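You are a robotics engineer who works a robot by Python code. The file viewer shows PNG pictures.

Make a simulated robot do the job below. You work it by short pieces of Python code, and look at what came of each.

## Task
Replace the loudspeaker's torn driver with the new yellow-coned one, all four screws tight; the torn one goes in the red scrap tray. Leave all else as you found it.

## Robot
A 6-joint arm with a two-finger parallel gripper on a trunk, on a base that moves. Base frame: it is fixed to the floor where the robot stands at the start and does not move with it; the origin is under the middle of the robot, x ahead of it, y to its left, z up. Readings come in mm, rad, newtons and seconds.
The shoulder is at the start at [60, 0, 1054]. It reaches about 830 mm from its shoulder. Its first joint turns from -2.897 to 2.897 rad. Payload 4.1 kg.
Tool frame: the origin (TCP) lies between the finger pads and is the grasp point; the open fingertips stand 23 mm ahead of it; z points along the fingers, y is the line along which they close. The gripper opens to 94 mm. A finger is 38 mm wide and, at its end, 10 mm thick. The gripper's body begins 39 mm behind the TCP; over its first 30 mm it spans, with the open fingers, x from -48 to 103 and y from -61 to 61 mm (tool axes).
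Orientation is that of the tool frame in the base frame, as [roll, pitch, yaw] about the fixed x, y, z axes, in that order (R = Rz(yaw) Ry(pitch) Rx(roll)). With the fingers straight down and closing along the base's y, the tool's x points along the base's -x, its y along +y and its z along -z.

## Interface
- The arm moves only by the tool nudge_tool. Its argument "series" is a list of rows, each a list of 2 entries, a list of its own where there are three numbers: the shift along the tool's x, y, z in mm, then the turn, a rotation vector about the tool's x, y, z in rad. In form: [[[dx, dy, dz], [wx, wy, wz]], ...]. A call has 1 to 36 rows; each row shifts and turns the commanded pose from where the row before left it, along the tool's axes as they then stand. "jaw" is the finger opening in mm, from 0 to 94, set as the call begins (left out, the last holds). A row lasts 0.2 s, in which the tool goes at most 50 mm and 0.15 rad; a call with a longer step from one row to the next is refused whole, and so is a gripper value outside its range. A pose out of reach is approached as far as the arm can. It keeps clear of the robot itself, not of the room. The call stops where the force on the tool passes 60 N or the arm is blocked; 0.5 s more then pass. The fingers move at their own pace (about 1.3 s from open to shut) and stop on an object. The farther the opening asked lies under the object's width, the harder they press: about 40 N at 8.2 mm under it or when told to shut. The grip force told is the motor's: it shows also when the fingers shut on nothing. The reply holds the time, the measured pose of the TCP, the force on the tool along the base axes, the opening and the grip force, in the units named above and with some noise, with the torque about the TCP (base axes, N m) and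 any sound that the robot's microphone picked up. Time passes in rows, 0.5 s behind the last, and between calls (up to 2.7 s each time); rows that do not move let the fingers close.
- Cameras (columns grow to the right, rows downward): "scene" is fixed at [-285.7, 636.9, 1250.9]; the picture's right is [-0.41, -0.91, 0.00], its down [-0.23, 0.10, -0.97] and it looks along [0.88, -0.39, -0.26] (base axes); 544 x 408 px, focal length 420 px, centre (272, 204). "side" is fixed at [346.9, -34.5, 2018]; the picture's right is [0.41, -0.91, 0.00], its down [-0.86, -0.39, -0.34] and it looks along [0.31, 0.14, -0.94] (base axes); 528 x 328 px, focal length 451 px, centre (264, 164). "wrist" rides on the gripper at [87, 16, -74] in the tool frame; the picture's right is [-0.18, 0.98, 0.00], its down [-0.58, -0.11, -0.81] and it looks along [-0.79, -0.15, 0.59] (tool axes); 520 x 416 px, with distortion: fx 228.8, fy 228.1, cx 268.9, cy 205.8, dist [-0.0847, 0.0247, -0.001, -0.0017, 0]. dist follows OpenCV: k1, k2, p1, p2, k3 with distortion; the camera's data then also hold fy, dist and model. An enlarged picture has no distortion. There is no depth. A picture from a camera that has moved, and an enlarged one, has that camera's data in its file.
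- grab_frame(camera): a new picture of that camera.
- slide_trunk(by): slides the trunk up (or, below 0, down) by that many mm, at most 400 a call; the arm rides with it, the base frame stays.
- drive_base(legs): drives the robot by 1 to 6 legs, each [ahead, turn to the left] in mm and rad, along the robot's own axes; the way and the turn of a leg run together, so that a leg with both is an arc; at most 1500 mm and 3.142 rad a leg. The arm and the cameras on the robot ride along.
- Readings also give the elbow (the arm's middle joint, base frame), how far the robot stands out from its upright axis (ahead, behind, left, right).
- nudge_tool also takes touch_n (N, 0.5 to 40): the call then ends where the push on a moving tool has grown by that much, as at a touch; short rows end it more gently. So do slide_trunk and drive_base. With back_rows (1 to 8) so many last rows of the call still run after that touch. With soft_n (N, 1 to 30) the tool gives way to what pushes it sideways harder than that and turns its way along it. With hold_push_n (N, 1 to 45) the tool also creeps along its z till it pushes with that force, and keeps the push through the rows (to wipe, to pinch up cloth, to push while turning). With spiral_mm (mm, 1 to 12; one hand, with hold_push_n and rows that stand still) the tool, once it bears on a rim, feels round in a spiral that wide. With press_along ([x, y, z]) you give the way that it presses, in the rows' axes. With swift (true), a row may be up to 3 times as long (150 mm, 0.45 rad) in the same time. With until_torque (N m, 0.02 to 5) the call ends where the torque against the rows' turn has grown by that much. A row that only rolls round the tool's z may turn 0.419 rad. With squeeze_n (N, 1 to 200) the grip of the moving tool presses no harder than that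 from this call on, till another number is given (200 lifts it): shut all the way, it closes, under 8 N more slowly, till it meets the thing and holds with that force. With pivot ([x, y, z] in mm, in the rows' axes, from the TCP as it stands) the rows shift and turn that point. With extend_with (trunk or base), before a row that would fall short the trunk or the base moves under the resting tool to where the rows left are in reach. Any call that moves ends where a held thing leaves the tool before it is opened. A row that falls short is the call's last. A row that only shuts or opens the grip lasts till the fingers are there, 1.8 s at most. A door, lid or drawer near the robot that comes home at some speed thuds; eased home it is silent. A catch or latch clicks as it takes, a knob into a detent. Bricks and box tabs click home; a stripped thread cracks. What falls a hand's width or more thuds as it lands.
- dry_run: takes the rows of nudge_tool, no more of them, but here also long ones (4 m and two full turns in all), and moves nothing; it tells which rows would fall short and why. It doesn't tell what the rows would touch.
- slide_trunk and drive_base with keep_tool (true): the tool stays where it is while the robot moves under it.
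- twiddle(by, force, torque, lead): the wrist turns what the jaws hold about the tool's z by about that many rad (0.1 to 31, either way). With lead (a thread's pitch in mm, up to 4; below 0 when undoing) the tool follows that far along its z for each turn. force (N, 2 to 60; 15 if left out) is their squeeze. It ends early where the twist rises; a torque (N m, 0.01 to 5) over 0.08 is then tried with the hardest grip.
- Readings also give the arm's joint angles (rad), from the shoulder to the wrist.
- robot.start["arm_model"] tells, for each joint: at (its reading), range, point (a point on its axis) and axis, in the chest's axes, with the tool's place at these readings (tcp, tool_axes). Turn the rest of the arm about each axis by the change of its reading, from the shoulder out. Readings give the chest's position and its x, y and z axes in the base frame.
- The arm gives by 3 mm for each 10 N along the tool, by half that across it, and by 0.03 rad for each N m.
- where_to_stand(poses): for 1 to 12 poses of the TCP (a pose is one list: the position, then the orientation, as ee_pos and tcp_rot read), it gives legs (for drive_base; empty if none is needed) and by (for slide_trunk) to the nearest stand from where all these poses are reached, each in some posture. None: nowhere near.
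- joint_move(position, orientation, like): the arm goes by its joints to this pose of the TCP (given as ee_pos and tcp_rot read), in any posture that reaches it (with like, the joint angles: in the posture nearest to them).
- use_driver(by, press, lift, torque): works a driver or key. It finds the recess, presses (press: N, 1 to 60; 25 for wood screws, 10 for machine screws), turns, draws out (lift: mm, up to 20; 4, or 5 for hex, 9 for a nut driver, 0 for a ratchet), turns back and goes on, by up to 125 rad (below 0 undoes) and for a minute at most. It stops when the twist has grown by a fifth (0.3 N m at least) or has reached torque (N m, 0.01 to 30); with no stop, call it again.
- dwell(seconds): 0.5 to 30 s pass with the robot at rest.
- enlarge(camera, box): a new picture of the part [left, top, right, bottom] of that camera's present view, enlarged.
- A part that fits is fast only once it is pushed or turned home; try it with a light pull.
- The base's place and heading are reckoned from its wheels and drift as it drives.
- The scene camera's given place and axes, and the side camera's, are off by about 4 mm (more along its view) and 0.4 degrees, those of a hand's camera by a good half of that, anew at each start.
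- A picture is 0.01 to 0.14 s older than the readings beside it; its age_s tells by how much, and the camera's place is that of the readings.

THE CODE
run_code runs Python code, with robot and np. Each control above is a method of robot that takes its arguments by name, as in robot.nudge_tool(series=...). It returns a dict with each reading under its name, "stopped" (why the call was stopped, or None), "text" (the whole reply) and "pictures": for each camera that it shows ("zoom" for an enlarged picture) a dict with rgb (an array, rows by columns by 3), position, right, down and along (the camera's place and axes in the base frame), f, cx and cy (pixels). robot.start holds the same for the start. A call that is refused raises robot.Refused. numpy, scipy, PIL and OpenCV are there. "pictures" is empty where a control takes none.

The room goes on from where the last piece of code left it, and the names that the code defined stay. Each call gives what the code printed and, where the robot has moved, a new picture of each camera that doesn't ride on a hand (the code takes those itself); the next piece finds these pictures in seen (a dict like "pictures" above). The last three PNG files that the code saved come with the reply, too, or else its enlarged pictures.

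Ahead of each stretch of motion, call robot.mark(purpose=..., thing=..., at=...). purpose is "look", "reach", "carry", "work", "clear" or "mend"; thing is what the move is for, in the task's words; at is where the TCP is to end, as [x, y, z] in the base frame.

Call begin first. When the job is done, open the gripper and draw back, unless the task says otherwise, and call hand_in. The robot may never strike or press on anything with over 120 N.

Request:
begin()

```text
The code runs in /workdir/runs/start0.
t: 0.0
ee_pos: [380.7, -190.6, 1166.4]
tcp_rot: [3.141, 0.002, 3.141]
force: [-0.5, -1.1, -1.1]
ft_torque: [-0.01, 0.01, 0.0]
gripper_width: 94.1
finger_force: 0.0
joint angles: [0.536, -0.007, 0.0, 1.752, 0.0, 1.396, -0.536]
elbow: [87.3, -15.5, 1367.6]
trunk travel left (down, up): [-484.0, 106.0]
robot x, y, heading: [0.1, -1.9, -0.0]
stands out: [431.0, 255.0, 301.0, 268.0]
chest position: [-0.2, -0.7, 1053.7]
chest axes: [[1.0, 0.0, 0.0], [0.0, 1.0, 0.0], [0.0, 0.0, 1.0]]
at 0 s; pictures: scene, side
```

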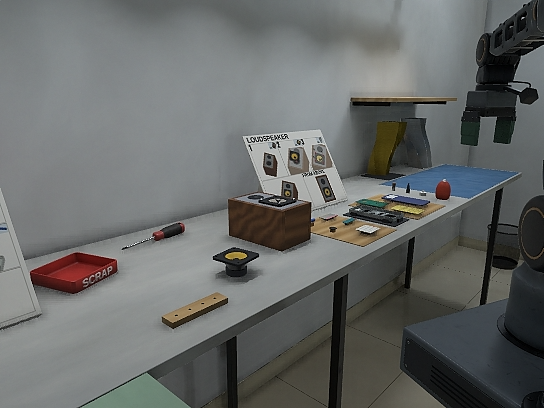

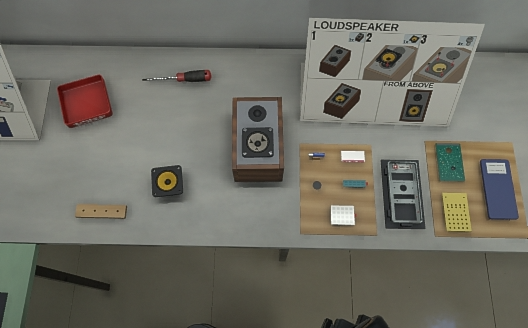

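```python
from PIL import Image
import json
print({k:v for k,v in robot.start.items() if k not in('pictures',)})
def save(p,name): Image.fromarray(p['rgb']).save(name)
z=robot.enlarge(camera='side',box=[295,10,495,135]); save(z['pictures']['zoom'],'a.png'); print({k:v for k,v in z['pictures']['zoom'].items() if k!='rgb'}, z['pictures']['zoom']['rgb'].shape)
z=robot.enlarge(camera='side',box=[208,88,308,188]); save(z['pictures']['zoom'],'b.png')
z=robot.enlarge(camera='scene',box=[200,120,360,290]); save(z['pictures']['zoom'],'c.png')
```

```text
{'stopped': None, 'text': 't: 0.0\nee_pos: [380.7, -190.6, 1166.4]\ntcp_rot: [3.141, 0.002, 3.141]\nforce: [-0.5, -1.1, -1.1]\nft_torque: [-0.01, 0.01, 0.0]\ngripper_width: 94.1\nfinger_force: 0.0\njoint angles: [0.536, -0.007, 0.0, 1.752, 0.0, 1.396, -0.536]\nelbow: [87.3, -15.5, 1367.6]\ntrunk travel left (down, up): [-484.0, 106.0]\nrobot x, y, heading: [0.1, -1.9, -0.0]\nstands out: [431.0, 255.0, 301.0, 268.0]\nchest position: [-0.2, -0.7, 1053.7]\nchest axes: [[1.0, 0.0, 0.0], [0.0, 1.0, 0.0], [0.0, 0.0, 1.0]]', 't': 0.0, 'ee_pos': [380.7, -190.6, 1166.4], 'tcp_rot': [3.141, 0.002, 3.141], 'force': [-0.5, -1.1, -1.1], 'ft_torque': [-0.01, 0.01, 0.0], 'gripper_width': 94.1, 'finger_force': 0.0, 'joint angles': [0.536, -0.007, 0.0, 1.752, 0.0, 1.396, -0.536], 'elbow': [87.3, -15.5, 1367.6], 'trunk travel left (down, up)': [-484.0, 106.0], 'robot x, y, heading': [0.1, -1.9, -0.0], 'stands out': [431.0, 255.0, 301.0, 268.0], 'chest position': [-0.2, -0.7, 1053.7], 'chest axes': [[1.0, 0.0, 0.0], [0.0, 1.0, 0.0], [0.0, 0.0, 1.0]], 'arm_model': {'at': [0.53651, -0.00698, 0.0, 1.75318, 0.0, 1.39557, -0.53651], 'range': [[-2.86234, 2.86234], [-1.46608, 2.05949], [0.0, 0.0], [0.03491, 2.56563], [-2.86234, 2.86234], [-2.00713, 2.00713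], [-3.00197, 3.00197]], 'point': [[60.0, 0.0, -160.8], [60.0, 0.0, 0.1], [59.5, 0.3, 93.7], [89.3, -17.4, 312.5], [185.9, -74.9, 329.4], [379.8, -190.2, 289.4], [379.8, -190.2, 219.4]], 'axis': [[0.0, 0.0, -1.0], [0.5112, 0.8595, 0.0], [0.0, 0.0, 0.0], [0.5112, 0.8595, 0.0], [0.8463, -0.5033, -0.1744], [0.5112, 0.8595, -0.0001], [-0.0001, 0.0, -1.0]], 'slides': [False, False, False, False, False, False, False], 'tcp': [379.7, -190.2, 112.4], 'tool_axes': [[-1.0, 0.0, 0.0001], [0.0, 1.0, 0.0], [-0.0001, 0.0, -1.0]]}}
{'position': array([ 346.9,  -34.5, 2018. ]), 'right': array([ 0.4149, -0.9099,  0.    ]), 'down': array([-0.857 , -0.3908, -0.3359]), 'along': array([ 0.3056,  0.1394, -0.9419]), 'f': 1182.3, 'cx': -79.7, 'cy': 404.1, 'age_s': 0.046} (328, 528, 3)
at 0 s; pictures: a.png, b.png, c.png
```

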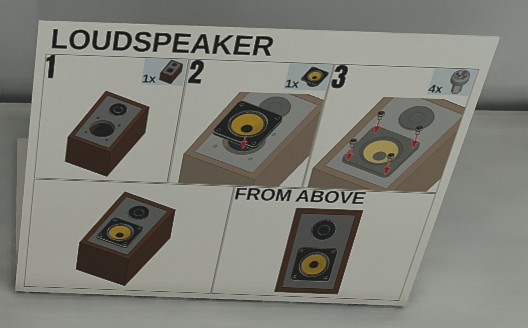

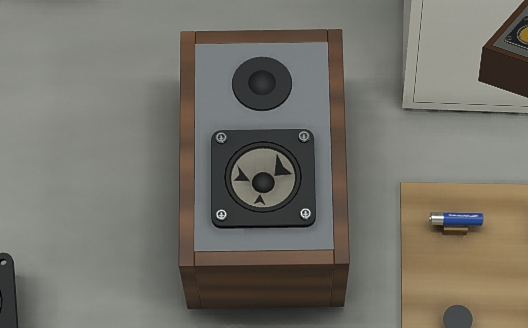

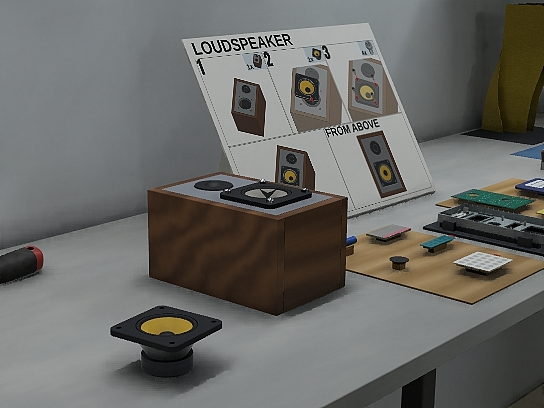

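```python
def zoom(cam,box,name=None):
    z=robot.enlarge(camera=cam,box=box)['pictures']['zoom']
    if name: save(z,name)
    return z
Z={}
Z['sd_side']=zoom('side',[135,52,220,105],'a.png')
Z['sd_scene']=zoom('scene',[112,205,197,269],'b.png')
Z['strip_side']=zoom('side',[65,150,195,230],'c.png')
```

```text
at 0 s; pictures: a.png, b.png, c.png
```

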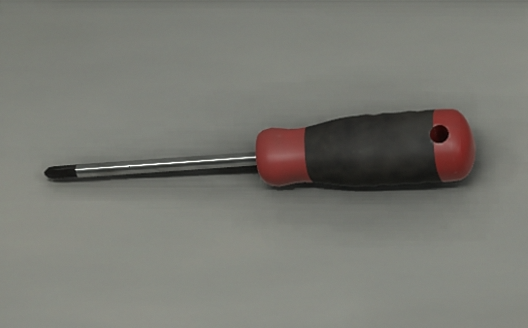

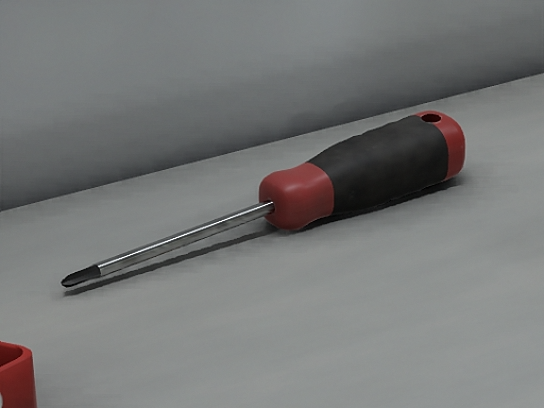

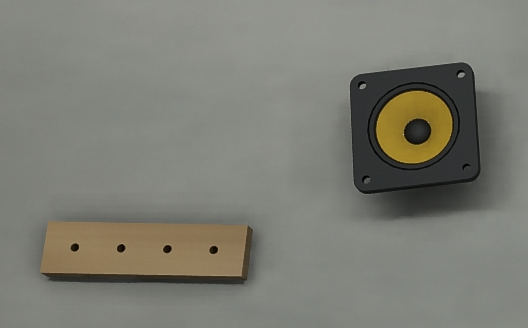

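```python
Z['sp_side']=zoom('side',[224,120,294,164],'a.png')
Z['sp_scene']=zoom('scene',[240,180,310,232],'b.png')
Z['new_scene']=zoom('scene',[150,235,280,332],'c.png')
```

```text
at 0 s; pictures: a.png, b.png, c.png
```

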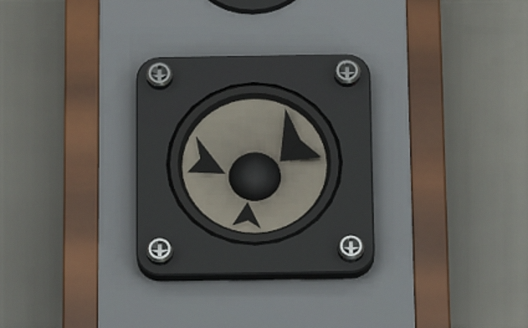

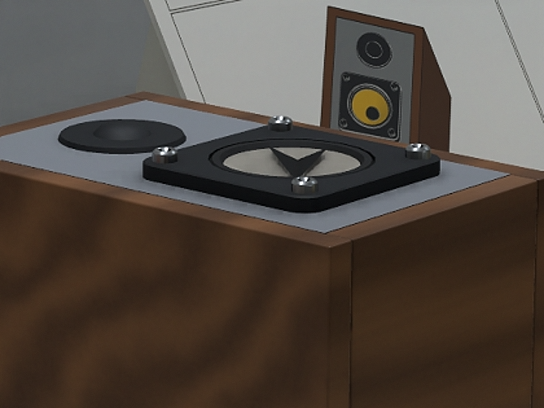

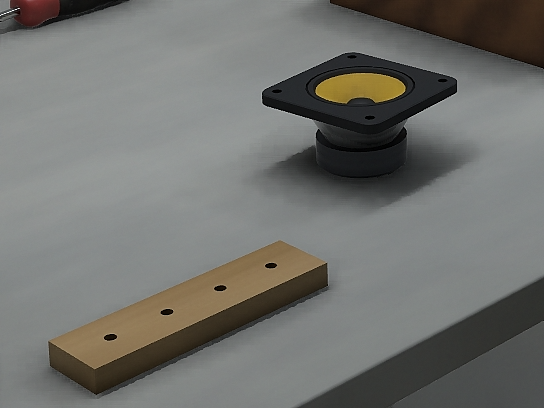

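```python
np.set_printoptions(precision=2,suppress=True)
def ray(p,u,v):
    d=np.array(p['along'])+np.array(p['right'])*(u-p['cx'])/p['f']+np.array(p['down'])*(v-p['cy'])/p.get('fy',p['f'])
    return np.array(p['position'],float),d/np.linalg.norm(d)
def tri(*obs):
    A=np.zeros((3,3));b=np.zeros(3);rs=[]
    for p,u,v in obs:
        o,d=ray(p,u,v);M=np.eye(3)-np.outer(d,d);A+=M;b+=M@o;rs.append((o,M))
    x=np.linalg.solve(A,b)
    return x,[round(float(np.linalg.norm(M@(x-o))),2) for o,M in rs]
def onz(p,u,v,z):
    o,d=ray(p,u,v);return o+d*(z-o[2])/d[2]
def proj(p,x):
    r=np.array(x)-np.array(p['position']);z=r@p['along']
    return np.array([p['cx']+p['f']*(r@p['right'])/z,p['cy']+p.get('fy',p['f'])*(r@p['down'])/z])
a,b=Z['sp_side'],Z['sp_scene']
for n,s,c in [('FL',(159,73),(164,151)),('FR',(347,70),(281,120)),('NR',(351,246),(418,149)),('NL',(160,249),(305,182))]:
    print(n,tri((a,*s),(b,*c)))
a,b=Z['strip_side'],Z['new_scene']
for n,s,c in [('FL',(361,86),(277,91)),('FR',(461,74),(352,56)),('NR',(466,167),(443,81)),('NL',(366,180),(370,118)),('h1',(75,247),(110,337)),('h2',(121,248),(167,312)),('h3',(167,249),(220,288)),('h4',(214,250),(271,265.5)),('stripcorner',(40,274),(94,370))]:
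    print(n,tri((a,*s),(b,*c)))
a,b=Z['sd_side'],Z['sd_scene']
for n,s,c in [('tip',(45,174),(62,283)),('neck',(257,160),(272,207)),('hole',(439,133),(430,117)),('blk',(77,171.5),(99,271))]:
    print(n,tri((a,*s),(b,*c)))
w=robot.grab_frame(camera='wrist')['pictures']['wrist'];save(w,'a.png');print({k:v for k,v in w.items() if k!='rgb'})
Z['tray_side']=zoom('side',[0,35,160,150],'b.png')
Z['tray_scene']=zoom('scene',[0,180,200,330],'c.png')
```

```text
FL (array([752.86, 205.29, 967.2 ]), [1.9, 1.9])
FR (array([780.58, 147.16, 966.81]), [1.67, 1.67])
NR (array([722.7 , 119.63, 966.23]), [1.78, 1.78])
NL (array([694.84, 177.28, 966.84]), [1.67, 1.67])
FL (array([574.88, 389.75, 893.54]), [1.74, 1.74])
FR (array([609.37, 334.94, 893.14]), [2.01, 2.01])
NR (array([554.88, 301.74, 892.59]), [1.3, 1.3])
NL (array([520.88, 355.95, 892.91]), [1.64, 1.64])
h1 (array([407.92, 515.9 , 861.95]), [1.46, 1.46])
h2 (array([419.69, 488.37, 861.87]), [1.34, 1.34])
h3 (array([431.54, 461.04, 861.87]), [1.45, 1.45])
h4 (array([443.69, 433.28, 861.5 ]), [1.56, 1.56])
stripcorner (array([383.5 , 527.26, 861.81]), [1.79, 1.79])
tip (array([814.79, 574.45, 854.95]), [2.59, 2.59])
neck (array([860.6 , 483.36, 860.46]), [2.01, 2.01])
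hole (array([900.05, 404.4 , 880.18]), [2.37, 2.37])
blk (array([821.53, 559.93, 855.98]), [1.83, 1.83])
{'position': array([ 292. , -174.9, 1240.4]), 'right': array([ 0.18,  0.98, -0.  ]), 'down': array([ 0.58, -0.11,  0.81]), 'along': array([ 0.79, -0.15, -0.59]), 'f': 228.8, 'cx': 268.9, 'cy': 205.8, 'fy': 228.1, 'dist': array([-0.08,  0.02, -0.  , -0.  ,  0.  ]), 'model': 'radial', 'age_s': 0.025}
at 0 s; pictures: a.png, b.png, c.png
```

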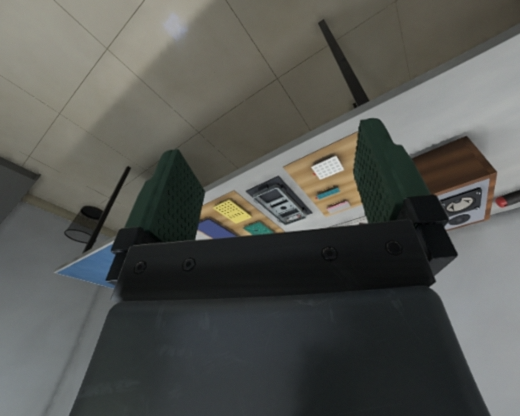

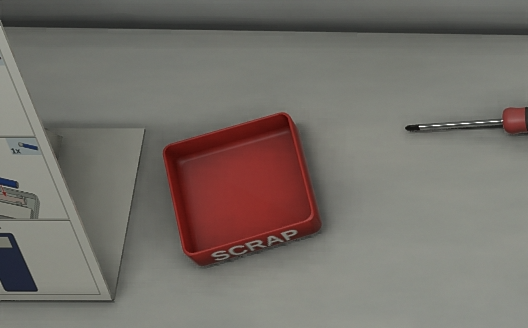

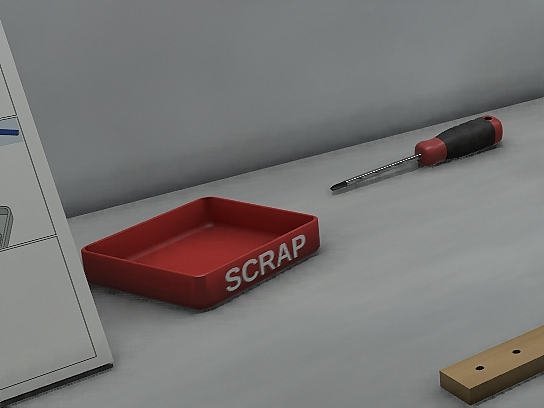

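```python
S0=robot.start['pictures']['side'];C0=robot.start['pictures']['scene']
for px in [(40,243),(280,247.5),(520,252)]: print('edge side',onz(S0,*px,850))
for px in [(148,372),(345,266),(520,172)]: print('edge scene',onz(C0,*px,850))
for px in [(10,44),(280,48),(520,52)]: print('back',onz(S0,*px,850))
a,b=Z['tray_side'],Z['tray_scene']
for n,s,c in [('FL',(165,148),(80,250)),('FR',(289,112),(208,197)),('NR',(319,220),(320,216)),('NL',(189,257),(200,279))]:
    print('tray',n,tri((a,*s),(b,*c)))
print('leg',tri((S0,284,250),(C0,338,330)))
print('green',tri((S0,37,245),(C0,147,374)))
z1=zoom('scene',[340,180,544,408],'a.png')
z2=zoom('side',[0,200,528,328],'b.png')
z3=zoom('scene',[420,0,544,160],'c.png')
for z in (200,300,400,500,600,700,800,850): print(z,onz(C0,404,328,z))
```

```text
edge side [287.49 576.13 850.  ]
edge side [534.78   5.83 850.  ]
edge side [ 780.42 -560.67  850.  ]
edge scene [282.6  585.58 850.  ]
edge scene [498.17  96.04 850.  ]
edge scene [ 1173.55 -1440.59   850.  ]
back [ 757.89 1001.87  850.  ]
back [1085.52  249.09  850.  ]
back [1373.29 -416.04  850.  ]
tray FL (array([685.58, 770.44, 879.21]), [2.74, 2.74])
tray FR (array([773.08, 679.25, 878.12]), [2.45, 2.45])
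tray NR (array([681.79, 590.63, 878.6 ]), [4.48, 4.48])
tray NL (array([594.48, 683.9 , 877.23]), [2.68, 2.68])
leg (array([587.87,  18.64, 601.77]), [23.9, 23.9])
green (array([280.69, 585.  , 846.53]), [2.78, 2.78])
200 [1048.66 -626.23  200.  ]
300 [ 921.69 -506.04  300.  ]
400 [ 794.71 -385.84  400.  ]
500 [ 667.74 -265.65  500.  ]
600 [ 540.77 -145.45  600.  ]
700 [413.79 -25.26 700.  ]
800 [286.82  94.94 800.  ]
850 [223.33 155.04 850.  ]
at 0 s; pictures: a.png, b.png, c.png
```

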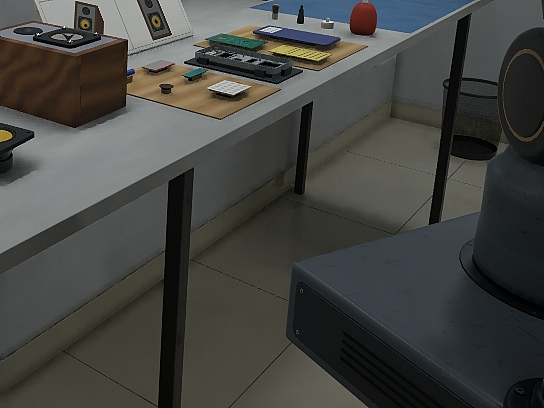

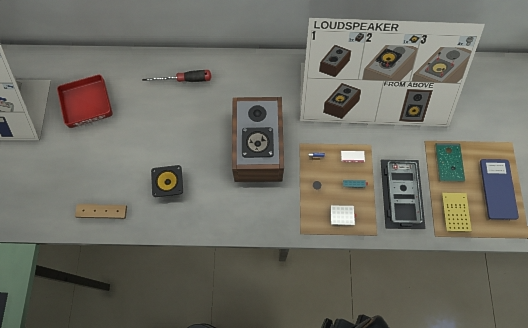

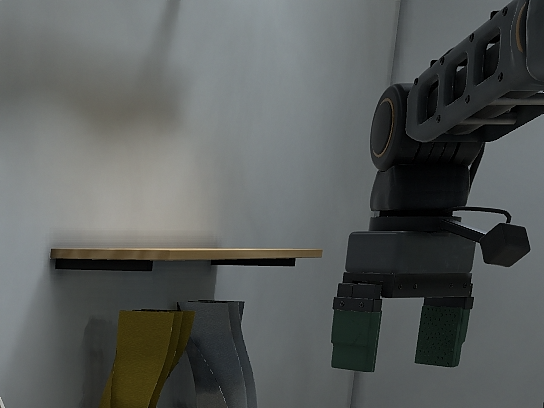

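```python
from scipy.spatial.transform import Rotation as Rot, Slerp
from scipy.optimize import least_squares
TH=np.radians(23.45);U=np.array([np.cos(TH),np.sin(TH),0]);V=np.array([-np.sin(TH),np.cos(TH),0]);EZ=np.array([0,0,1.])
def uv(u,v,z): return U*u+V*v+EZ*z
def touv(p): return np.array([p@U,p@V,p[2]])
def Rzx(z,x):
    z=np.array(z,float);z/=np.linalg.norm(z);x=np.array(x,float);x=x-z*(x@z);x/=np.linalg.norm(x)
    return np.column_stack([x,np.cross(z,x),z])
def pose(p,R): return [float(x) for x in list(p)+list(Rot.from_matrix(R).as_euler('xyz'))]
AM=robot.start['arm_model']
def fk(q):
    R=np.eye(3);t=np.zeros(3)
    for i in range(7):
        ax=np.array(AM['axis'][i]);
        if np.linalg.norm(ax)<.5: continue
        p=np.array(AM['point'][i]);Ri=Rot.from_rotvec(ax/np.linalg.norm(ax)*(q[i]-AM['at'][i])).as_matrix()
        t=t+R@(p-Ri@p);R=R@Ri
    return R@np.array(AM['tcp'])+t,R@np.array(AM['tool_axes']).T
P={}
P['sd']=pose([880,445,876],Rzx(-EZ,-V))
P['sd2']=pose([880,445,876],Rzx(-EZ,V))
P['tray']=pose([684,681,915],Rzx(-EZ,-U))
P['scr']=pose([780,147,1160],Rzx(-EZ,-U))
P['scr2']=pose([695,177,985],Rzx(-EZ,-U))
P['strip']=pose([408,516,885],Rzx(-EZ,-U))
P['new']=pose([565,345,910],Rzx(-EZ,-U))
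P['edge']=pose(uv(430,410,868),Rzx(V,EZ))
for ks in (['sd'],['sd2'],['tray'],['scr','scr2','strip','new'],['scr','scr2','strip','new','edge'],['tray','scr','scr2','strip','new','edge'],['sd','tray','scr','scr2','strip','new'],['sd','tray','scr','scr2','strip','new','edge']):
    try:
        r=robot.where_to_stand(poses=[P[k] for k in ks]);print(ks,r['text'])
    except robot.Refused as e: print(ks,'ref',e)
zoom('side',[0,228,160,328],'a.png');zoom('scene',[40,290,200,408],'b.png');zoom('side',[150,268,250,328],'c.png')
```

```text
solution.py:74: UserWarning: Gimbal lock detected. Setting third angle to zero since it is not possible to uniquely determine all angles.
['sd'] legs: [[0.0, 0.675], [480.2, 0.0], [0.0, -0.414]]
by: -200.0
['sd2'] legs: [[0.0, 0.675], [480.2, 0.0], [0.0, -0.414]]
by: -200.0
['tray'] legs: [[0.0, 0.785], [424.3, 0.0], [0.0, -0.785]]
by: 100.0
['scr', 'scr2', 'strip', 'new'] legs: [[0.0, 0.321], [237.2, 0.0], [0.0, -0.321]]
by: 100.0
['scr', 'scr2', 'strip', 'new', 'edge'] legs: [[0.0, 0.321], [237.2, 0.0], [0.0, -0.321]]
by: 100.0
['tray', 'scr', 'scr2', 'strip', 'new', 'edge'] legs: None
by: None
['sd', 'tray', 'scr', 'scr2', 'strip', 'new'] legs: [[0.0, 0.464], [335.4, 0.0], [0.0, 0.059]]
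by: 100.0
['sd', 'tray', 'scr', 'scr2', 'strip', 'new', 'edge'] legs: None
by: None
at 0 s; pictures: scene, side, a.png, b.png, c.png
```

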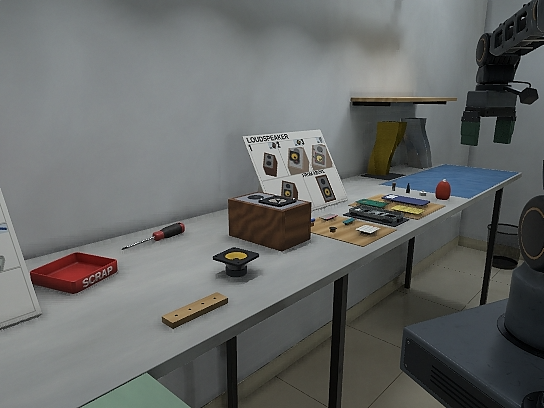

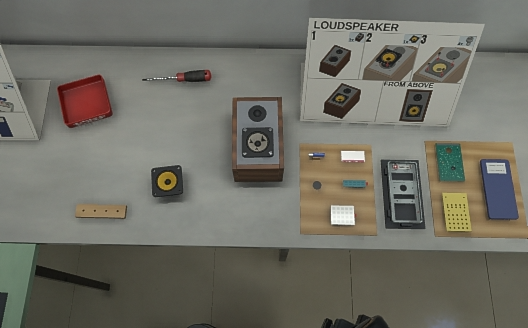

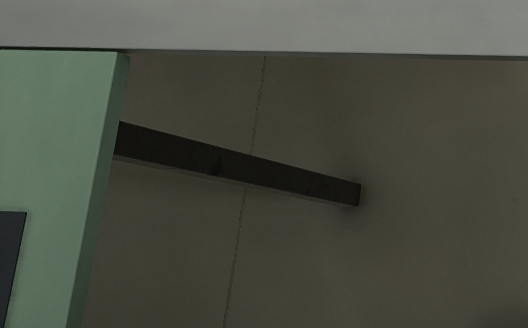

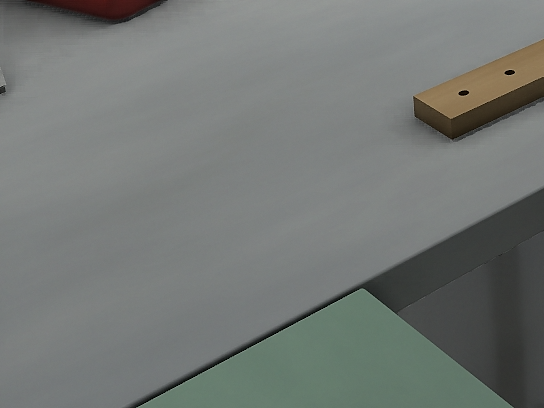

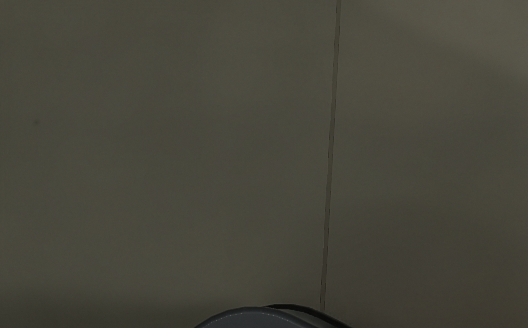

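```python
import warnings;warnings.filterwarnings('ignore')
zl=zoom('side',[250,232,320,276],'a.png')
zg=zoom('side',[0,228,160,328]);zb=zoom('side',[150,268,250,328])
print('green leg foot',touv(onz(zg,361,185,0)),touv(onz(zg,358,207,0)))
for z in (846,850): print('green edge',touv(onz(zg,120,53,z)),touv(onz(zg,69,326,z)),touv(onz(zg,27,212,z)))
print('leg foot',touv(onz(S0,279,261,0)),touv(onz(S0,286,261,0)))
for z in (0,100,200,300,400): print('base corner',onz(zb,280,305,z))
print('leg top',[touv(onz(z1,*px,820)) for px in [(168,182),(183,174),(195,168)]])
# platform
for px in [(293,263),(478,212),(480,408)]: print([onz(z1,*px,z) for z in (820,850,870,890)])
```

```text
green leg foot [456.83 501.6    0.  ] [428.73 501.81   0.  ]
green edge [490.51 424.45 846.  ] [287.28 424.26 846.  ] [368.29 472.7  846.  ]
green edge [489.87 422.43 850.  ] [287.34 422.23 850.  ] [368.08 470.5  850.  ]
leg foot [ 570.6  -230.93    0.  ] [ 571.17 -261.84    0.  ]
base corner [243.87 201.47   0.  ]
base corner [248.97 189.78 100.  ]
base corner [254.08 178.08 200.  ]
base corner [259.18 166.39 300.  ]
base corner [264.29 154.7  400.  ]
leg top [array([500.76, -73.37, 820.  ]), array([ 500.04, -107.85,  820.  ]), array([ 498.73, -135.53,  820.  ])]
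[array([264.45, 117.05, 820.  ]), array([226.15, 153.25, 850.  ]), array([200.61, 177.37, 870.  ]), array([175.08, 201.5 , 890.  ])]
[array([ 263.96, -166.46,  820.  ]), array([ 225.69, -110.53,  850.  ]), array([200.18, -73.24, 870.  ]), array([174.67, -35.96, 890.  ])]
[array([ 35.97, 127.63, 820.  ]), array([ 13.58, 163.08, 850.  ]), array([ -1.35, 186.72, 870.  ]), array([-16.28, 210.36, 890.  ])]
at 0 s; pictures: a.png
```

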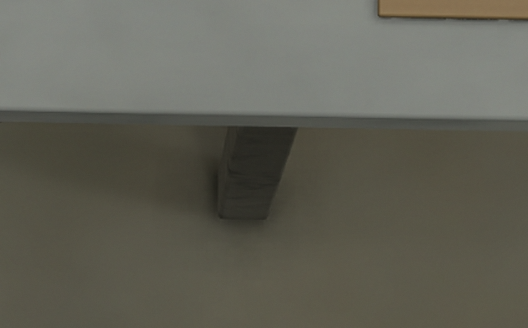

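```python
RNG=np.array(AM['range']);IDX=[0,1,3,4,5,6]
def ik(p,R,q0=None,n=6):
    best=[]
    seeds=[np.array(q0)] if q0 is not None else []
    az=-np.arctan2(p[1],p[0]-60)
    if q0 is None:
        for s in [(0.5,1.5,0,1,0),(0.5,1.5,0,1,2),(0.5,1.5,0,1,-2),(1.2,1.9,0,-1.3,0),(1.2,1.9,0,-1.3,2.5),(1.2,1.9,0,-1.3,-2.5),(1.2,1.9,2.5,1.3,0),(1.2,1.9,-2.5,1.3,0)]:
            seeds.append(np.array([az,s[0],0,s[1],s[2],s[3],s[4]]))
    for s in seeds:
        def f(x):
            q=np.zeros(7);q[IDX]=x;pp,RR=fk(q)
            return np.r_[pp-p,200*Rot.from_matrix(RR@R.T).as_rotvec()]
        r=least_squares(f,np.clip(s[IDX],RNG[IDX,0]+1e-3,RNG[IDX,1]-1e-3),bounds=(RNG[IDX,0],RNG[IDX,1]),max_nfev=60)
        q=np.zeros(7);q[IDX]=r.x;best.append((round(float(np.linalg.norm(r.fun)),1),q))
    best.sort(key=lambda t:t[0]);return best
def tochest(p,R,st):
    c=uv(st[0],st[1],1053.7+st[3]);Rb=Rot.from_euler('z',TH+st[2]).as_matrix()
    return Rb.T@(p-c),Rb.T@R
tl=np.radians(3)
T={'sd':(uv(983,70,876),Rzx(-EZ,V)),'tray':(uv(890,345,915),Rzx(-EZ,-U)),'scr':(uv(774,-177,1160),Rzx(-EZ,V)),'strip':(uv(579,222,885),Rzx(-EZ,-U)),'new':(uv(656,92,905),Rzx(-EZ,-U)),
 'edge':(uv(430,400,868),Rzx(V*np.cos(tl)-EZ*np.sin(tl),EZ)),'edgepre':(uv(430,345,871),Rzx(V*np.cos(tl)-EZ*np.sin(tl),EZ)),'edge_dn':(uv(430,400,868),Rzx(V*np.cos(tl)-EZ*np.sin(tl),-EZ))}
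for st in [(290,-40,0,100),(300,0,0,100),(290,-60,0.0,100)]:
    print(st)
    for k,(p,R) in T.items():
        pc,Rc=tochest(p,R,st);b=ik(pc,Rc)
        r=robot.where_to_stand(poses=[pose(pc+[0,0,1053.7],Rc)])
        print(' ',k,b[0],r['text'].replace('\n',' '))
zoom('side',[452,32,482,52],'a.png');zoom('scene',[295,125,335,155],'b.png')
```

```text
(290, -40, 0, 100)
  sd (0.0, array([-0.17,  1.52,  0.  ,  0.41,  0.  ,  1.22,  1.74])) legs: [[150.0, 0.0]] by: 0.0
  tray (9.8, array([-0.62,  1.55,  0.  ,  0.22,  0.  ,  1.34,  0.62])) legs: [[0.0, 0.464], [167.7, 0.0], [0.0, -0.464]] by: 0.0
  scr (0.0, array([0.31, 0.29, 0.  , 1.71, 0.  , 1.15, 1.26])) legs: [] by: 0.0
  strip (0.0, array([-0.85,  0.67,  0.  ,  2.2 , -0.  ,  0.27,  0.85])) legs: [] by: 0.0
  new (0.0, array([-0.41,  0.58,  0.  ,  2.27, -0.  ,  0.29,  0.41])) legs: [] by: 0.0
  edge (0.0, array([-1.28,  1.26,  0.  ,  2.09,  2.84,  1.72, -0.06])) legs: [] by: 0.0
  edgepre (0.0, array([-1.2 ,  1.28,  0.  ,  2.22,  2.76,  1.86, -0.13])) legs: [] by: 100.0
  edge_dn (0.0, array([-1.28,  1.26,  0.  ,  2.09, -0.3 , -1.71, -0.06])) legs: [] by: 0.0
(300, 0, 0, 100)
  sd (0.0, array([-0.11,  1.37,  0.  ,  0.7 ,  0.  ,  1.08,  1.68])) legs: [[150.0, 0.0]] by: 0.0
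  tray (0.0, array([-0.58,  1.31,  0.  ,  0.69,  0.  ,  1.14,  0.58])) legs: [[150.0, 0.0]] by: 0.0
  scr (0.0, array([0.4 , 0.3 , 0.  , 1.69, 0.  , 1.15, 1.17])) legs: [] by: 0.0
  strip (0.0, array([-0.79,  0.62,  0.  ,  2.32, -0.  ,  0.19,  0.79])) legs: [] by: 0.0
  new (0.0, array([-0.3 ,  0.55,  0.  ,  2.35, -0.  ,  0.24,  0.3 ])) legs: [] by: 0.0
  edge (0.0, array([-1.27,  1.28,  0.  ,  2.19,  2.83,  1.84, -0.1 ])) legs: [] by: 100.0
  edgepre (0.0, array([-1.18,  1.33,  0.  ,  2.31,  2.71,  1.98, -0.2 ])) legs: [[0.0, -1.571], [75.0, 0.0], [0.0, 1.571]] by: 0.0
  edge_dn (0.0, array([-1.27,  1.28,  0.  ,  2.19, -0.31, -1.84, -0.1 ])) legs: [] by: 100.0
(290, -60, 0.0, 100)
  sd (0.7, array([-0.2 ,  1.61,  0.  ,  0.22,  0.  ,  1.31,  1.77])) legs: [[150.0, 0.0]] by: 0.0
  tray (18.7, array([-0.64,  1.55,  0.  ,  0.22,  0.  ,  1.31,  0.64])) legs: [[0.0, 0.464], [167.7, 0.0], [0.0, -0.464]] by: 0.0
  scr (0.0, array([0.27, 0.27, 0.  , 1.73, 0.  , 1.14, 1.3 ])) legs: [] by: 0.0
  strip (0.0, array([-0.89,  0.69,  0.  ,  2.14, -0.  ,  0.31,  0.89])) legs: [] by: 0.0
  new (0.0, array([-0.46,  0.6 ,  0.  ,  2.24, -0.  ,  0.31,  0.46])) legs: [] by: 0.0
  edge (0.4, array([-1.29,  1.26,  0.  ,  2.03,  2.86,  1.66, -0.04])) legs: [] by: 0.0
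  edgepre (0.0, array([-1.23,  1.27,  0.  ,  2.18,  2.79,  1.81, -0.1 ])) legs: [] by: 100.0
  edge_dn (0.0, array([-1.3 ,  1.26,  0.  ,  2.03, -0.28, -1.66, -0.04])) legs: [] by: 0.0
at 0 s; pictures: scene, side, a.png, b.png
```

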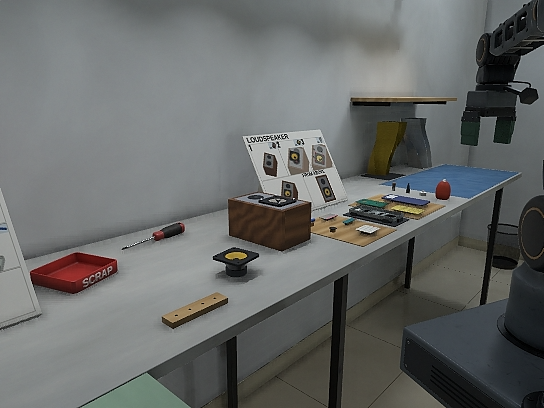

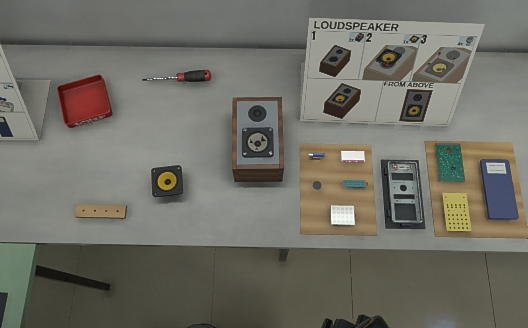

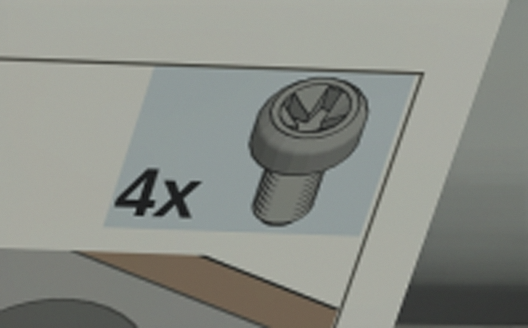

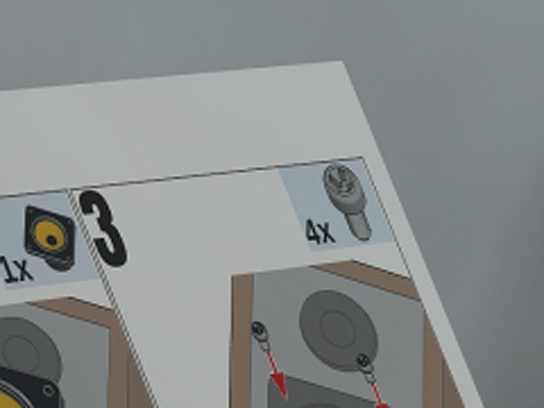

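```python
LAST=dict(robot.start)
def cur(r=None):
    r=r or LAST
    return np.array(r['ee_pos'],float),Rot.from_euler('xyz',r['tcp_rot']).as_matrix()
def rows_from(poses,p0,R0):
    rows=[]
    for p,R in poses:
        rows.append([[float(x) for x in R0.T@(p-p0)],[float(x) for x in Rot.from_matrix(R0.T@R).as_rotvec()]]);p0,R0=p,R
    return rows
p0,R0=cur()
for rad,z in [(590,776),(605,776),(615,776),(625,776),(635,776),(645,776),(635,876),(645,876)]:
    r=robot.dry_run(series=rows_from([(np.array([60+rad,0,z]),R0)],p0,R0));print(rad,z,r['text'][:400])
r=robot.grab_frame(camera='wrist');print(r['text'],r.keys())
```

```text
590 776 every row is in reach
605 776 every row is in reach
615 776 every row is in reach
625 776 every row is in reach
635 776 every row is in reach
645 776 every row is in reach
635 876 every row is in reach
645 876 every row is in reach
taken dict_keys(['stopped', 'text', 'taken', 'pictures'])
at 0 s; pictures: scene, side
```

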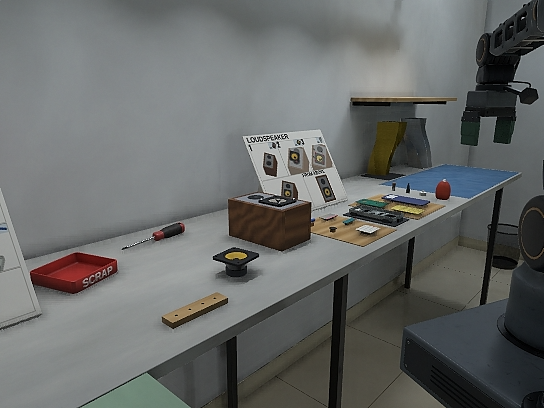

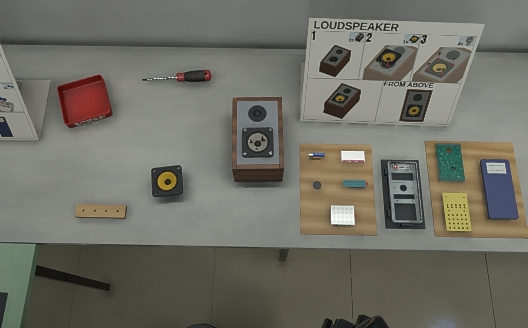

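```python
zf=zoom('scene',[448,95,528,155],'a.png')
p0,R0=cur()
for y in (47,57,-47,-57):
    print(y,[proj(zf,p0+R0@np.array([x,y,23])) for x in (-19,0,19)])
zw=zoom('wrist',[100,90,460,300],'b.png');print({k:v for k,v in zw.items() if k!='rgb'})
for y in (47,-47):
    print(y,[proj(zw,p0+R0@np.array([x,y,23])) for x in (-19,0,19)])
zh=zoom('side',[168,60,220,92],'c.png')
```

```text
47 [array([122.5, 324.9]), array([170.35, 331.16]), array([219.98, 337.65])]
57 [array([100.15, 326.3 ]), array([147.81, 332.61]), array([197.23, 339.16])]
-47 [array([323.74, 312.31]), array([373.28, 318.11]), array([424.57, 324.12])]
-57 [array([344.26, 311.03]), array([393.95, 316.78]), array([445.4 , 322.74])]
{'position': array([ 292. , -174.9, 1240.4]), 'right': array([ 0.18,  0.98, -0.  ]), 'down': array([ 0.58, -0.11,  0.81]), 'along': array([ 0.79, -0.15, -0.59]), 'f': 311.0, 'cx': 241.5, 'cy': 224.1, 'age_s': 0.025}
47 [array([355.92, 181.47]), array([361.08, 148.25]), array([367.69, 105.78])]
-47 [array([156.4 , 205.97]), array([139.14, 178.85]), array([117.62, 145.04])]
at 0 s; pictures: a.png, b.png, c.png
```

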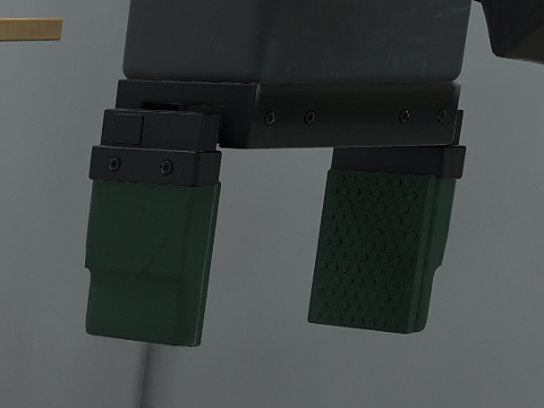

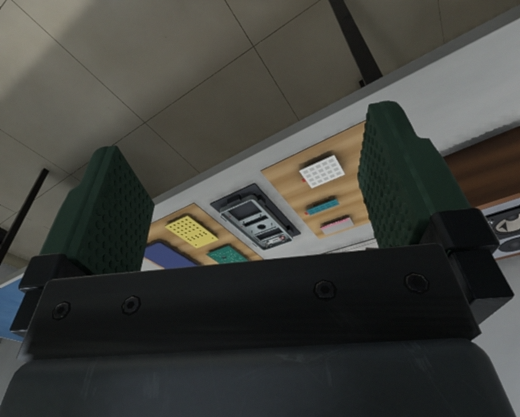

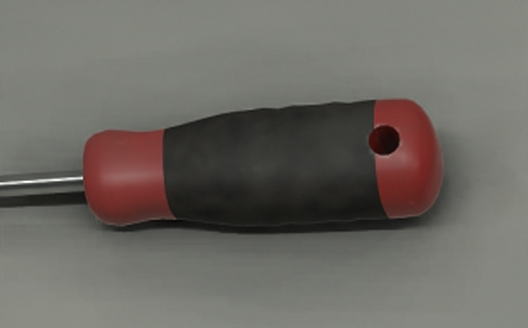

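```python
o,d=ray(z1,287,340);print('platform underside',o+d*((200-o[0])/d[0]))
def tilt_out(a,dirv): return -EZ*np.cos(a)+dirv*np.sin(a)
T={'sd':(uv(981,65,881),Rzx(tilt_out(np.radians(9),U),-V)),'tray':(uv(885,340,915),Rzx(tilt_out(np.radians(11),uv(.82,.57,0)),-U)),
 'put':(uv(400,445,881),Rzx(tilt_out(np.radians(9),U),-V)),
 'edge_dn':(uv(400,400,868),Rzx(V*np.cos(tl)-EZ*np.sin(tl),-EZ)),'edge_dn_up':(uv(400,400,930),Rzx(V*np.cos(tl)-EZ*np.sin(tl),-EZ))}
for st in [(285,-35,0,100),(285,-50,0,100),(285,-35,0,60)]:
    print(st)
    for k,(p,R) in T.items():
        pc,Rc=tochest(p,R,st);b=ik(pc,Rc)
        r=robot.where_to_stand(poses=[pose(pc+[0,0,1053.7],Rc)])
        r2=robot.dry_run(series=rows_from([(pc+[0,0,1053.7],Rc)],*cur()))
        print(' ',k,b[0],r['text'].replace('\n',' '),'|',r2['text'][:300])
```

```text
platform underside [200.   176.8  786.54]
(285, -35, 0, 100)
  sd (0.0, array([-0.16,  1.3 ,  0.  ,  0.82, -0.03,  0.86, -1.39])) legs: [[150.0, 0.0]] by: 0.0 | every row is in reach
  tray (0.0, array([-0.61,  1.27,  0.  ,  0.79,  0.  ,  0.9 ,  0.62])) legs: [[0.0, 0.785], [106.1, 0.0], [0.0, -0.785]] by: 0.0 | every row is in reach
  put (0.0, array([-1.51,  0.9 ,  0.  ,  1.67, -0.29,  0.58,  0.18])) legs: [] by: 0.0 | would fall short: row 1 (row 1: joint 3 at its end (1 is at the shoulder); short by 479.0 mm and 0.925 rad; another posture of the arm reaches the last pose; with extend_with the robot looks for a place from which the rows are in reach)
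  edge_dn (0.0, array([-1.36,  1.26,  0.  ,  2.12, -0.21, -1.75, -0.05])) legs: [] by: 0.0 | would fall short: row 1 (row 1: joint 3 at its end (1 is at the shoulder); short by 557.0 mm and 1.449 rad; another posture of the arm reaches the last pose; with extend_with the robot looks for a place from which the rows are in reach)
  edge_dn_up (0.0, array([-1.36,  1.05,  0.  ,  2.27, -0.21, -1.7 , -0.04])) legs: [] by: 0.0 | would fall short: row 1 (row 1: joint 3 at its end (1 is at the shoulder); short by 523.0 mm and 1.414 rad; another posture of the arm reaches the last pose; with extend_with the robot looks for a place from which the rows are in reach)
(285, -50, 0, 100)
  sd (0.0, array([-0.19,  1.32,  0.  ,  0.79, -0.04,  0.88, -1.36])) legs: [[150.0, 0.0]] by: 0.0 | every row is in reach
  tray (0.0, array([-0.63,  1.32,  0.  ,  0.68, -0.  ,  0.95,  0.64])) legs: [[150.0, 0.0]] by: 0.0 | every row is in reach
  put (0.0, array([-1.52,  0.93,  0.  ,  1.6 , -0.27,  0.62,  0.17])) legs: [] by: 0.0 | would fall short: row 1 (row 1: joint 3 at its end (1 is at the shoulder); short by 474.0 mm and 0.908 rad; another posture of the arm reaches the last pose; with extend_with the robot looks for a place from which the rows are in reach)
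  edge_dn (0.0, array([-1.37,  1.26,  0.  ,  2.08, -0.2 , -1.71, -0.04])) legs: [] by: 0.0 | would fall short: row 1 (row 1: joint 3 at its end (1 is at the shoulder); short by 568.0 mm and 1.449 rad; another posture of the arm reaches the last pose; with extend_with the robot looks for a place from which the rows are in reach)
  edge_dn_up (0.0, array([-1.37,  1.05,  0.  ,  2.23, -0.2 , -1.65, -0.03])) legs: [] by: 0.0 | would fall short: row 1 (row 1: joint 3 at its end (1 is at the shoulder); short by 534.0 mm and 1.431 rad; another posture of the arm reaches the last pose; with extend_with the robot looks for a place from which the rows are in reach)
(285, -35, 0, 60)
  sd (0.0, array([-0.16,  1.21,  0.  ,  0.87, -0.03,  0.9 , -1.39])) legs: [[150.0, 0.0]] by: 0.0 | every row is in reach
  tray (0.0, array([-0.61,  1.19,  0.  ,  0.82,  0.  ,  0.95,  0.62])) legs: [[0.0, 0.785], [106.1, 0.0], [0.0, -0.785]] by: 0.0 | every row is in reach
  put (0.0, array([-1.51,  0.81,  0.  ,  1.69, -0.26,  0.65,  0.15])) legs: [] by: 0.0 | every row is in reach
  edge_dn (0.0, array([-1.36,  1.13,  0.  ,  2.22, -0.21, -1.72, -0.04])) legs: [] by: 0.0 | would fall short: row 1 (row 1: joint 3 at its end (1 is at the shoulder); short by 536.0 mm and 1.431 rad; another posture of the arm reaches the last pose; with extend_with the robot looks for a place from which the rows are in reach)
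  edge_dn_up (0.0, array([-1.36,  0.9 ,  0.  ,  2.36, -0.21, -1.63, -0.02])) legs: [] by: 0.0 | would fall short: row 1 (row 1: joint 3 at its end (1 is at the shoulder); short by 503.0 mm and 1.396 rad; another posture of the arm reaches the last pose; with extend_with the robot looks for a place from which the rows are in reach)
at 0 s; pictures: scene, side
```

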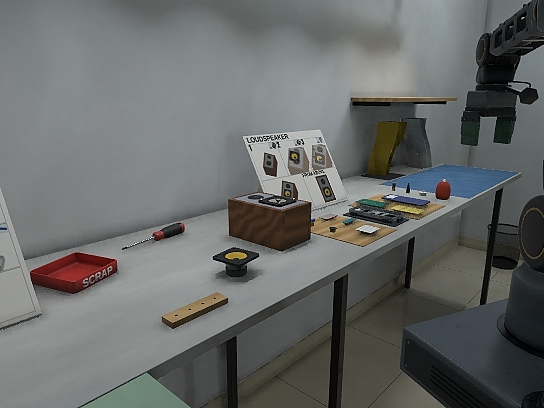

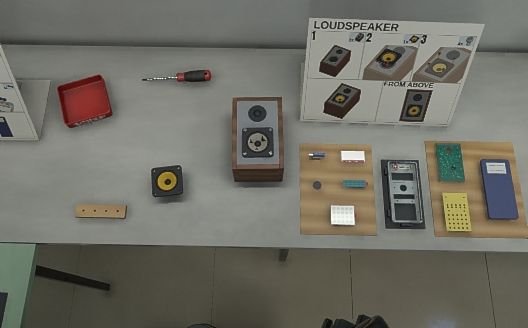

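```python
def upd(r,show=True):
    global LAST
    LAST=r
    if show: print(r['text'])
    return r
CAL0=dict(pose=cur(),scene=zf,wrist=zw)
robot.mark(purpose='reach',thing='screwdriver',at=[float(x) for x in uv(283+380.7,-40-190.6,1266)])
upd(robot.slide_trunk(by=100),False)
upd(robot.drive_base(legs=[[198.2,float(TH)],[90,0]]))
```

```text
t: 4.4
ee_pos: [705.0, 58.5, 1266.1]
tcp_rot: [-3.14, 0.001, -2.727]
force: [0.5, 0.0, 0.5]
ft_torque: [0.02, -0.01, -0.01]
gripper_width: 94.1
finger_force: 0.2
joint angles: [0.536, -0.007, 0.0, 1.754, 0.0, 1.395, -0.536]
elbow: [371.7, 98.6, 1467.0]
trunk travel left (down, up): [-585.0, 5.0]
robot x, y, heading: [281.2, 78.1, 0.41]
stands out: [432.0, 256.0, 301.0, 268.0]
chest position: [280.9, 79.6, 1155.1]
chest axes: [[0.9146, 0.4043, -0.0005], [-0.4043, 0.9146, 0.0], [0.0005, 0.0003, 1.0]]
at 4 s; pictures: scene, side
```

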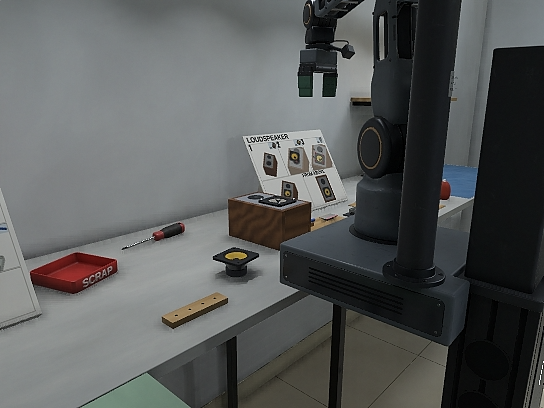

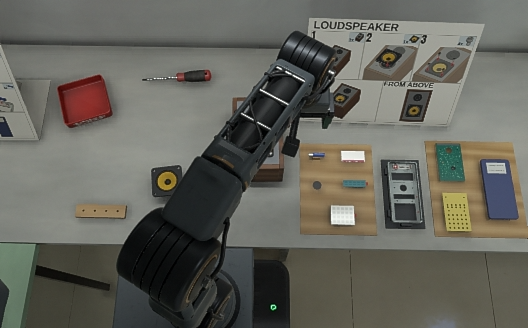

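```python
import cv2
PICS={}
def wproj(w,x):
    r=np.array(x)-np.array(w['position']);X=np.array([r@w['right'],r@w['down'],r@w['along']])
    a,b=X[0]/X[2],X[1]/X[2];k1,k2,p1,p2,k3=w['dist'];r2=a*a+b*b;s=1+k1*r2+k2*r2*r2
    return np.array([w['cx']+w['f']*(a*s+2*p1*a*b+p2*(r2+2*a*a)),w['cy']+w['fy']*(b*s+p1*(r2+2*b*b)+2*p2*a*b)])
SZ={'wrist':(520,416),'scene':(544,408),'side':(528,328)}
def look(cam,x,wpx,key=None,name=None):
    f=robot.grab_frame(camera=cam)['pictures'][cam]
    c=wproj(f,x) if cam=='wrist' else proj(f,x)
    W,H=SZ[cam];h=wpx*H/W
    l=float(np.clip(c[0]-wpx/2,0,W-wpx));t=float(np.clip(c[1]-h/2,0,H-h))
    z=dict(zoom(cam,[int(round(l)),int(round(t)),int(round(l+wpx)),int(round(t+h))],name));z['cam']=cam;z['tool']=cur()
    if key: PICS[key]=z
    return z
def wrist(name='a.png'):
    w=robot.grab_frame(camera='wrist')['pictures']['wrist']
    if name: save(w,name)
    return w
w=wrist('a.png')
SCR0={'FL':np.array([752.86,205.29,967.2]),'FR':np.array([780.58,147.16,966.81]),'NR':np.array([722.7,119.63,966.23]),'NL':np.array([694.84,177.28,966.84])}
spc=np.mean(list(SCR0.values()),0)
z=look('wrist',spc,110,'w1_sp','b.png');print({k:proj(z,v) for k,v in SCR0.items()})
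z=look('scene',cur()[0],80,'c1_grip','c.png')
p0,R0=cur()
for y in (47,57,-47,-57):
    print(y,[proj(z,p0+R0@np.array([x,y,23])) for x in (-19,0,19)])
print(R0.T@(w['position']-p0),R0.T@w['right'],R0.T@w['down'],R0.T@w['along'])
```

```text
{'FL': array([343.59, 291.61]), 'FR': array([167.24, 328.92]), 'NR': array([154.63, 134.46]), 'NL': array([358.44,  83.14])}
47 [array([155.73, 266.97]), array([195.67, 267.28]), array([236.54, 267.59])]
57 [array([139.29, 267.16]), array([179.3 , 267.47]), array([220.25, 267.78])]
-47 [array([300.32, 265.35]), array([339.47, 265.61]), array([379.47, 265.89])]
-57 [array([314.72, 265.19]), array([353.77, 265.45]), array([393.68, 265.72])]
[ 86.5   15.91 -74.31] [-0.18  0.98 -0.  ] [-0.58 -0.11 -0.81] [-0.79 -0.15  0.59]
at 4 s; pictures: a.png, b.png, c.png
```

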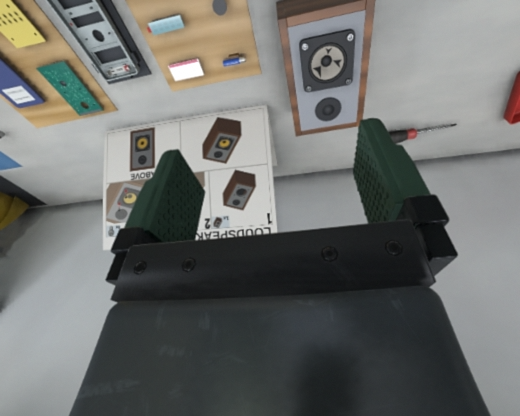

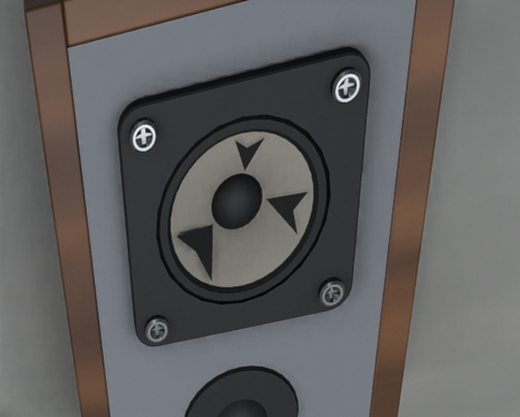

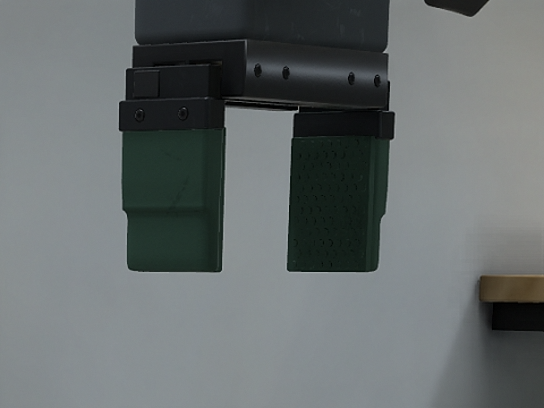

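```python
def path(way,step=36,astep=0.125,start=None,blend=25,minrows=2):
    """smooth rows through waypoints [(p,R),...], corners rounded, eased at both ends"""
    p0,R0=start or cur();W=[(p0,R0)]+[(np.array(p,float),R) for p,R in way]
    L=[max(np.linalg.norm(b[0]-a[0])/step,Rot.from_matrix(a[1].T@b[1]).magnitude()/astep,1e-4) for a,b in zip(W,W[1:])]
    S=np.r_[0,np.cumsum(L)];sl=Slerp(S,Rot.from_matrix([w[1] for w in W]));PP=np.array([w[0] for w in W])
    pos=lambda s:np.array([np.interp(s,S,PP[:,i]) for i in range(3)])
    tot=S[-1];n=max(minrows,int(np.ceil(tot+(1.2 if tot>0.6 else 0))))
    w=np.ones(n)
    if n>=3: w[0]=w[-1]=0.45
    if n>=8: n+=1;w=np.ones(n);w[0]=w[-1]=0.3;w[1]=w[-2]=0.7
    ss=np.cumsum(w)/w.sum()*tot;out=[]
    for s in ss:
        s=min(s,tot);h=min(blend/step,s,tot-s)
        ks=np.clip(s+np.linspace(-h,h,7),0,tot)
        out.append((np.mean([pos(k) for k in ks],0),sl(ks).mean().as_matrix()))
    return rows_from(out,p0,R0)
ZR=[[0,0,0],[0,0,0]]
def brief(r):
    print('t',r['t'],'pos',r['ee_pos'],'uv',touv(np.array(r['ee_pos'])),'rot',r['tcp_rot'],'F',r['force'],'T',r['ft_torque'],'w',r['gripper_width'],r['finger_force'],'q',r['joint angles'],'trunk',r['trunk travel left (down, up)'][1],'stopped',r['stopped'],{k:v for k,v in r.items() if k not in STD})
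STD=set(robot.start.keys())|{'pictures'}
def run(rows,**kw):
    for i in range(0,len(rows),36):
        r=upd(robot.nudge_tool(series=rows[i:i+36],**kw),False)
        if r['stopped']: break
    brief(r);return r
def go(way,step=36,astep=0.125,blend=25,dry=True,minrows=2,**kw):
    rows=path(way,step,astep,blend=blend,minrows=minrows)
    if dry and len(rows)<=36:
        t=robot.dry_run(series=rows)['text']
        if 'every row is in reach' not in t: print('DRY',t);return None
    return run(rows,**kw)
def mark(purpose,thing,at): robot.mark(purpose=purpose,thing=thing,at=[round(float(x),1) for x in at])
SD_TIP0=np.array([814.79,574.45,854.95]);SD_NECK0=np.array([860.6,483.36,860.46])
dsd=(SD_TIP0-SD_NECK0)/np.linalg.norm(SD_TIP0-SD_NECK0)
dh=np.array([dsd[0],dsd[1],0]);dh/=np.linalg.norm(dh);outw=np.cross(dh,EZ)
Rsd=Rzx(tilt_out(np.radians(8),outw),-dh)
gc=SD_NECK0-dsd*51
pre=gc-Rsd[:,2]*85
print(outw,gc,pre)
mark('reach','screwdriver',gc-Rsd[:,2]*15)
go([(pre,Rsd)],jaw=56)
wrist('a.png');z=look('wrist',gc,200,'w2_sd','b.png')
print([proj(z,x) for x in (SD_TIP0,SD_NECK0,gc,SD_NECK0-dsd*106)])
z=look('scene',gc+[0,0,30],90,'c2_sd','c.png')
```

```text
[ 0.89  0.45 -0.  ] [883.48 437.86 863.21] [872.91 432.55 947.38]
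t 8.3 pos [873.9, 433.3, 945.6] uv [974.15  49.75 945.6 ] rot [-3.004, 0.003, -1.105] F [1.3, 0.1, 0.7] T [0.01, -0.02, 0.0] w 56.0 0.1 q [-0.134, 1.122, 0.0, 0.972, -0.01, 0.909, -1.48] trunk 5.0 stopped None {"joints allow a turn about the tool's z of": [4.363, -1.396]}
[array([317.37, 484.64]), array([286.5 , 342.78]), array([259.22, 217.41]), array([208.14, -17.31])]
at 8 s; pictures: scene, side, a.png, b.png, c.png
```

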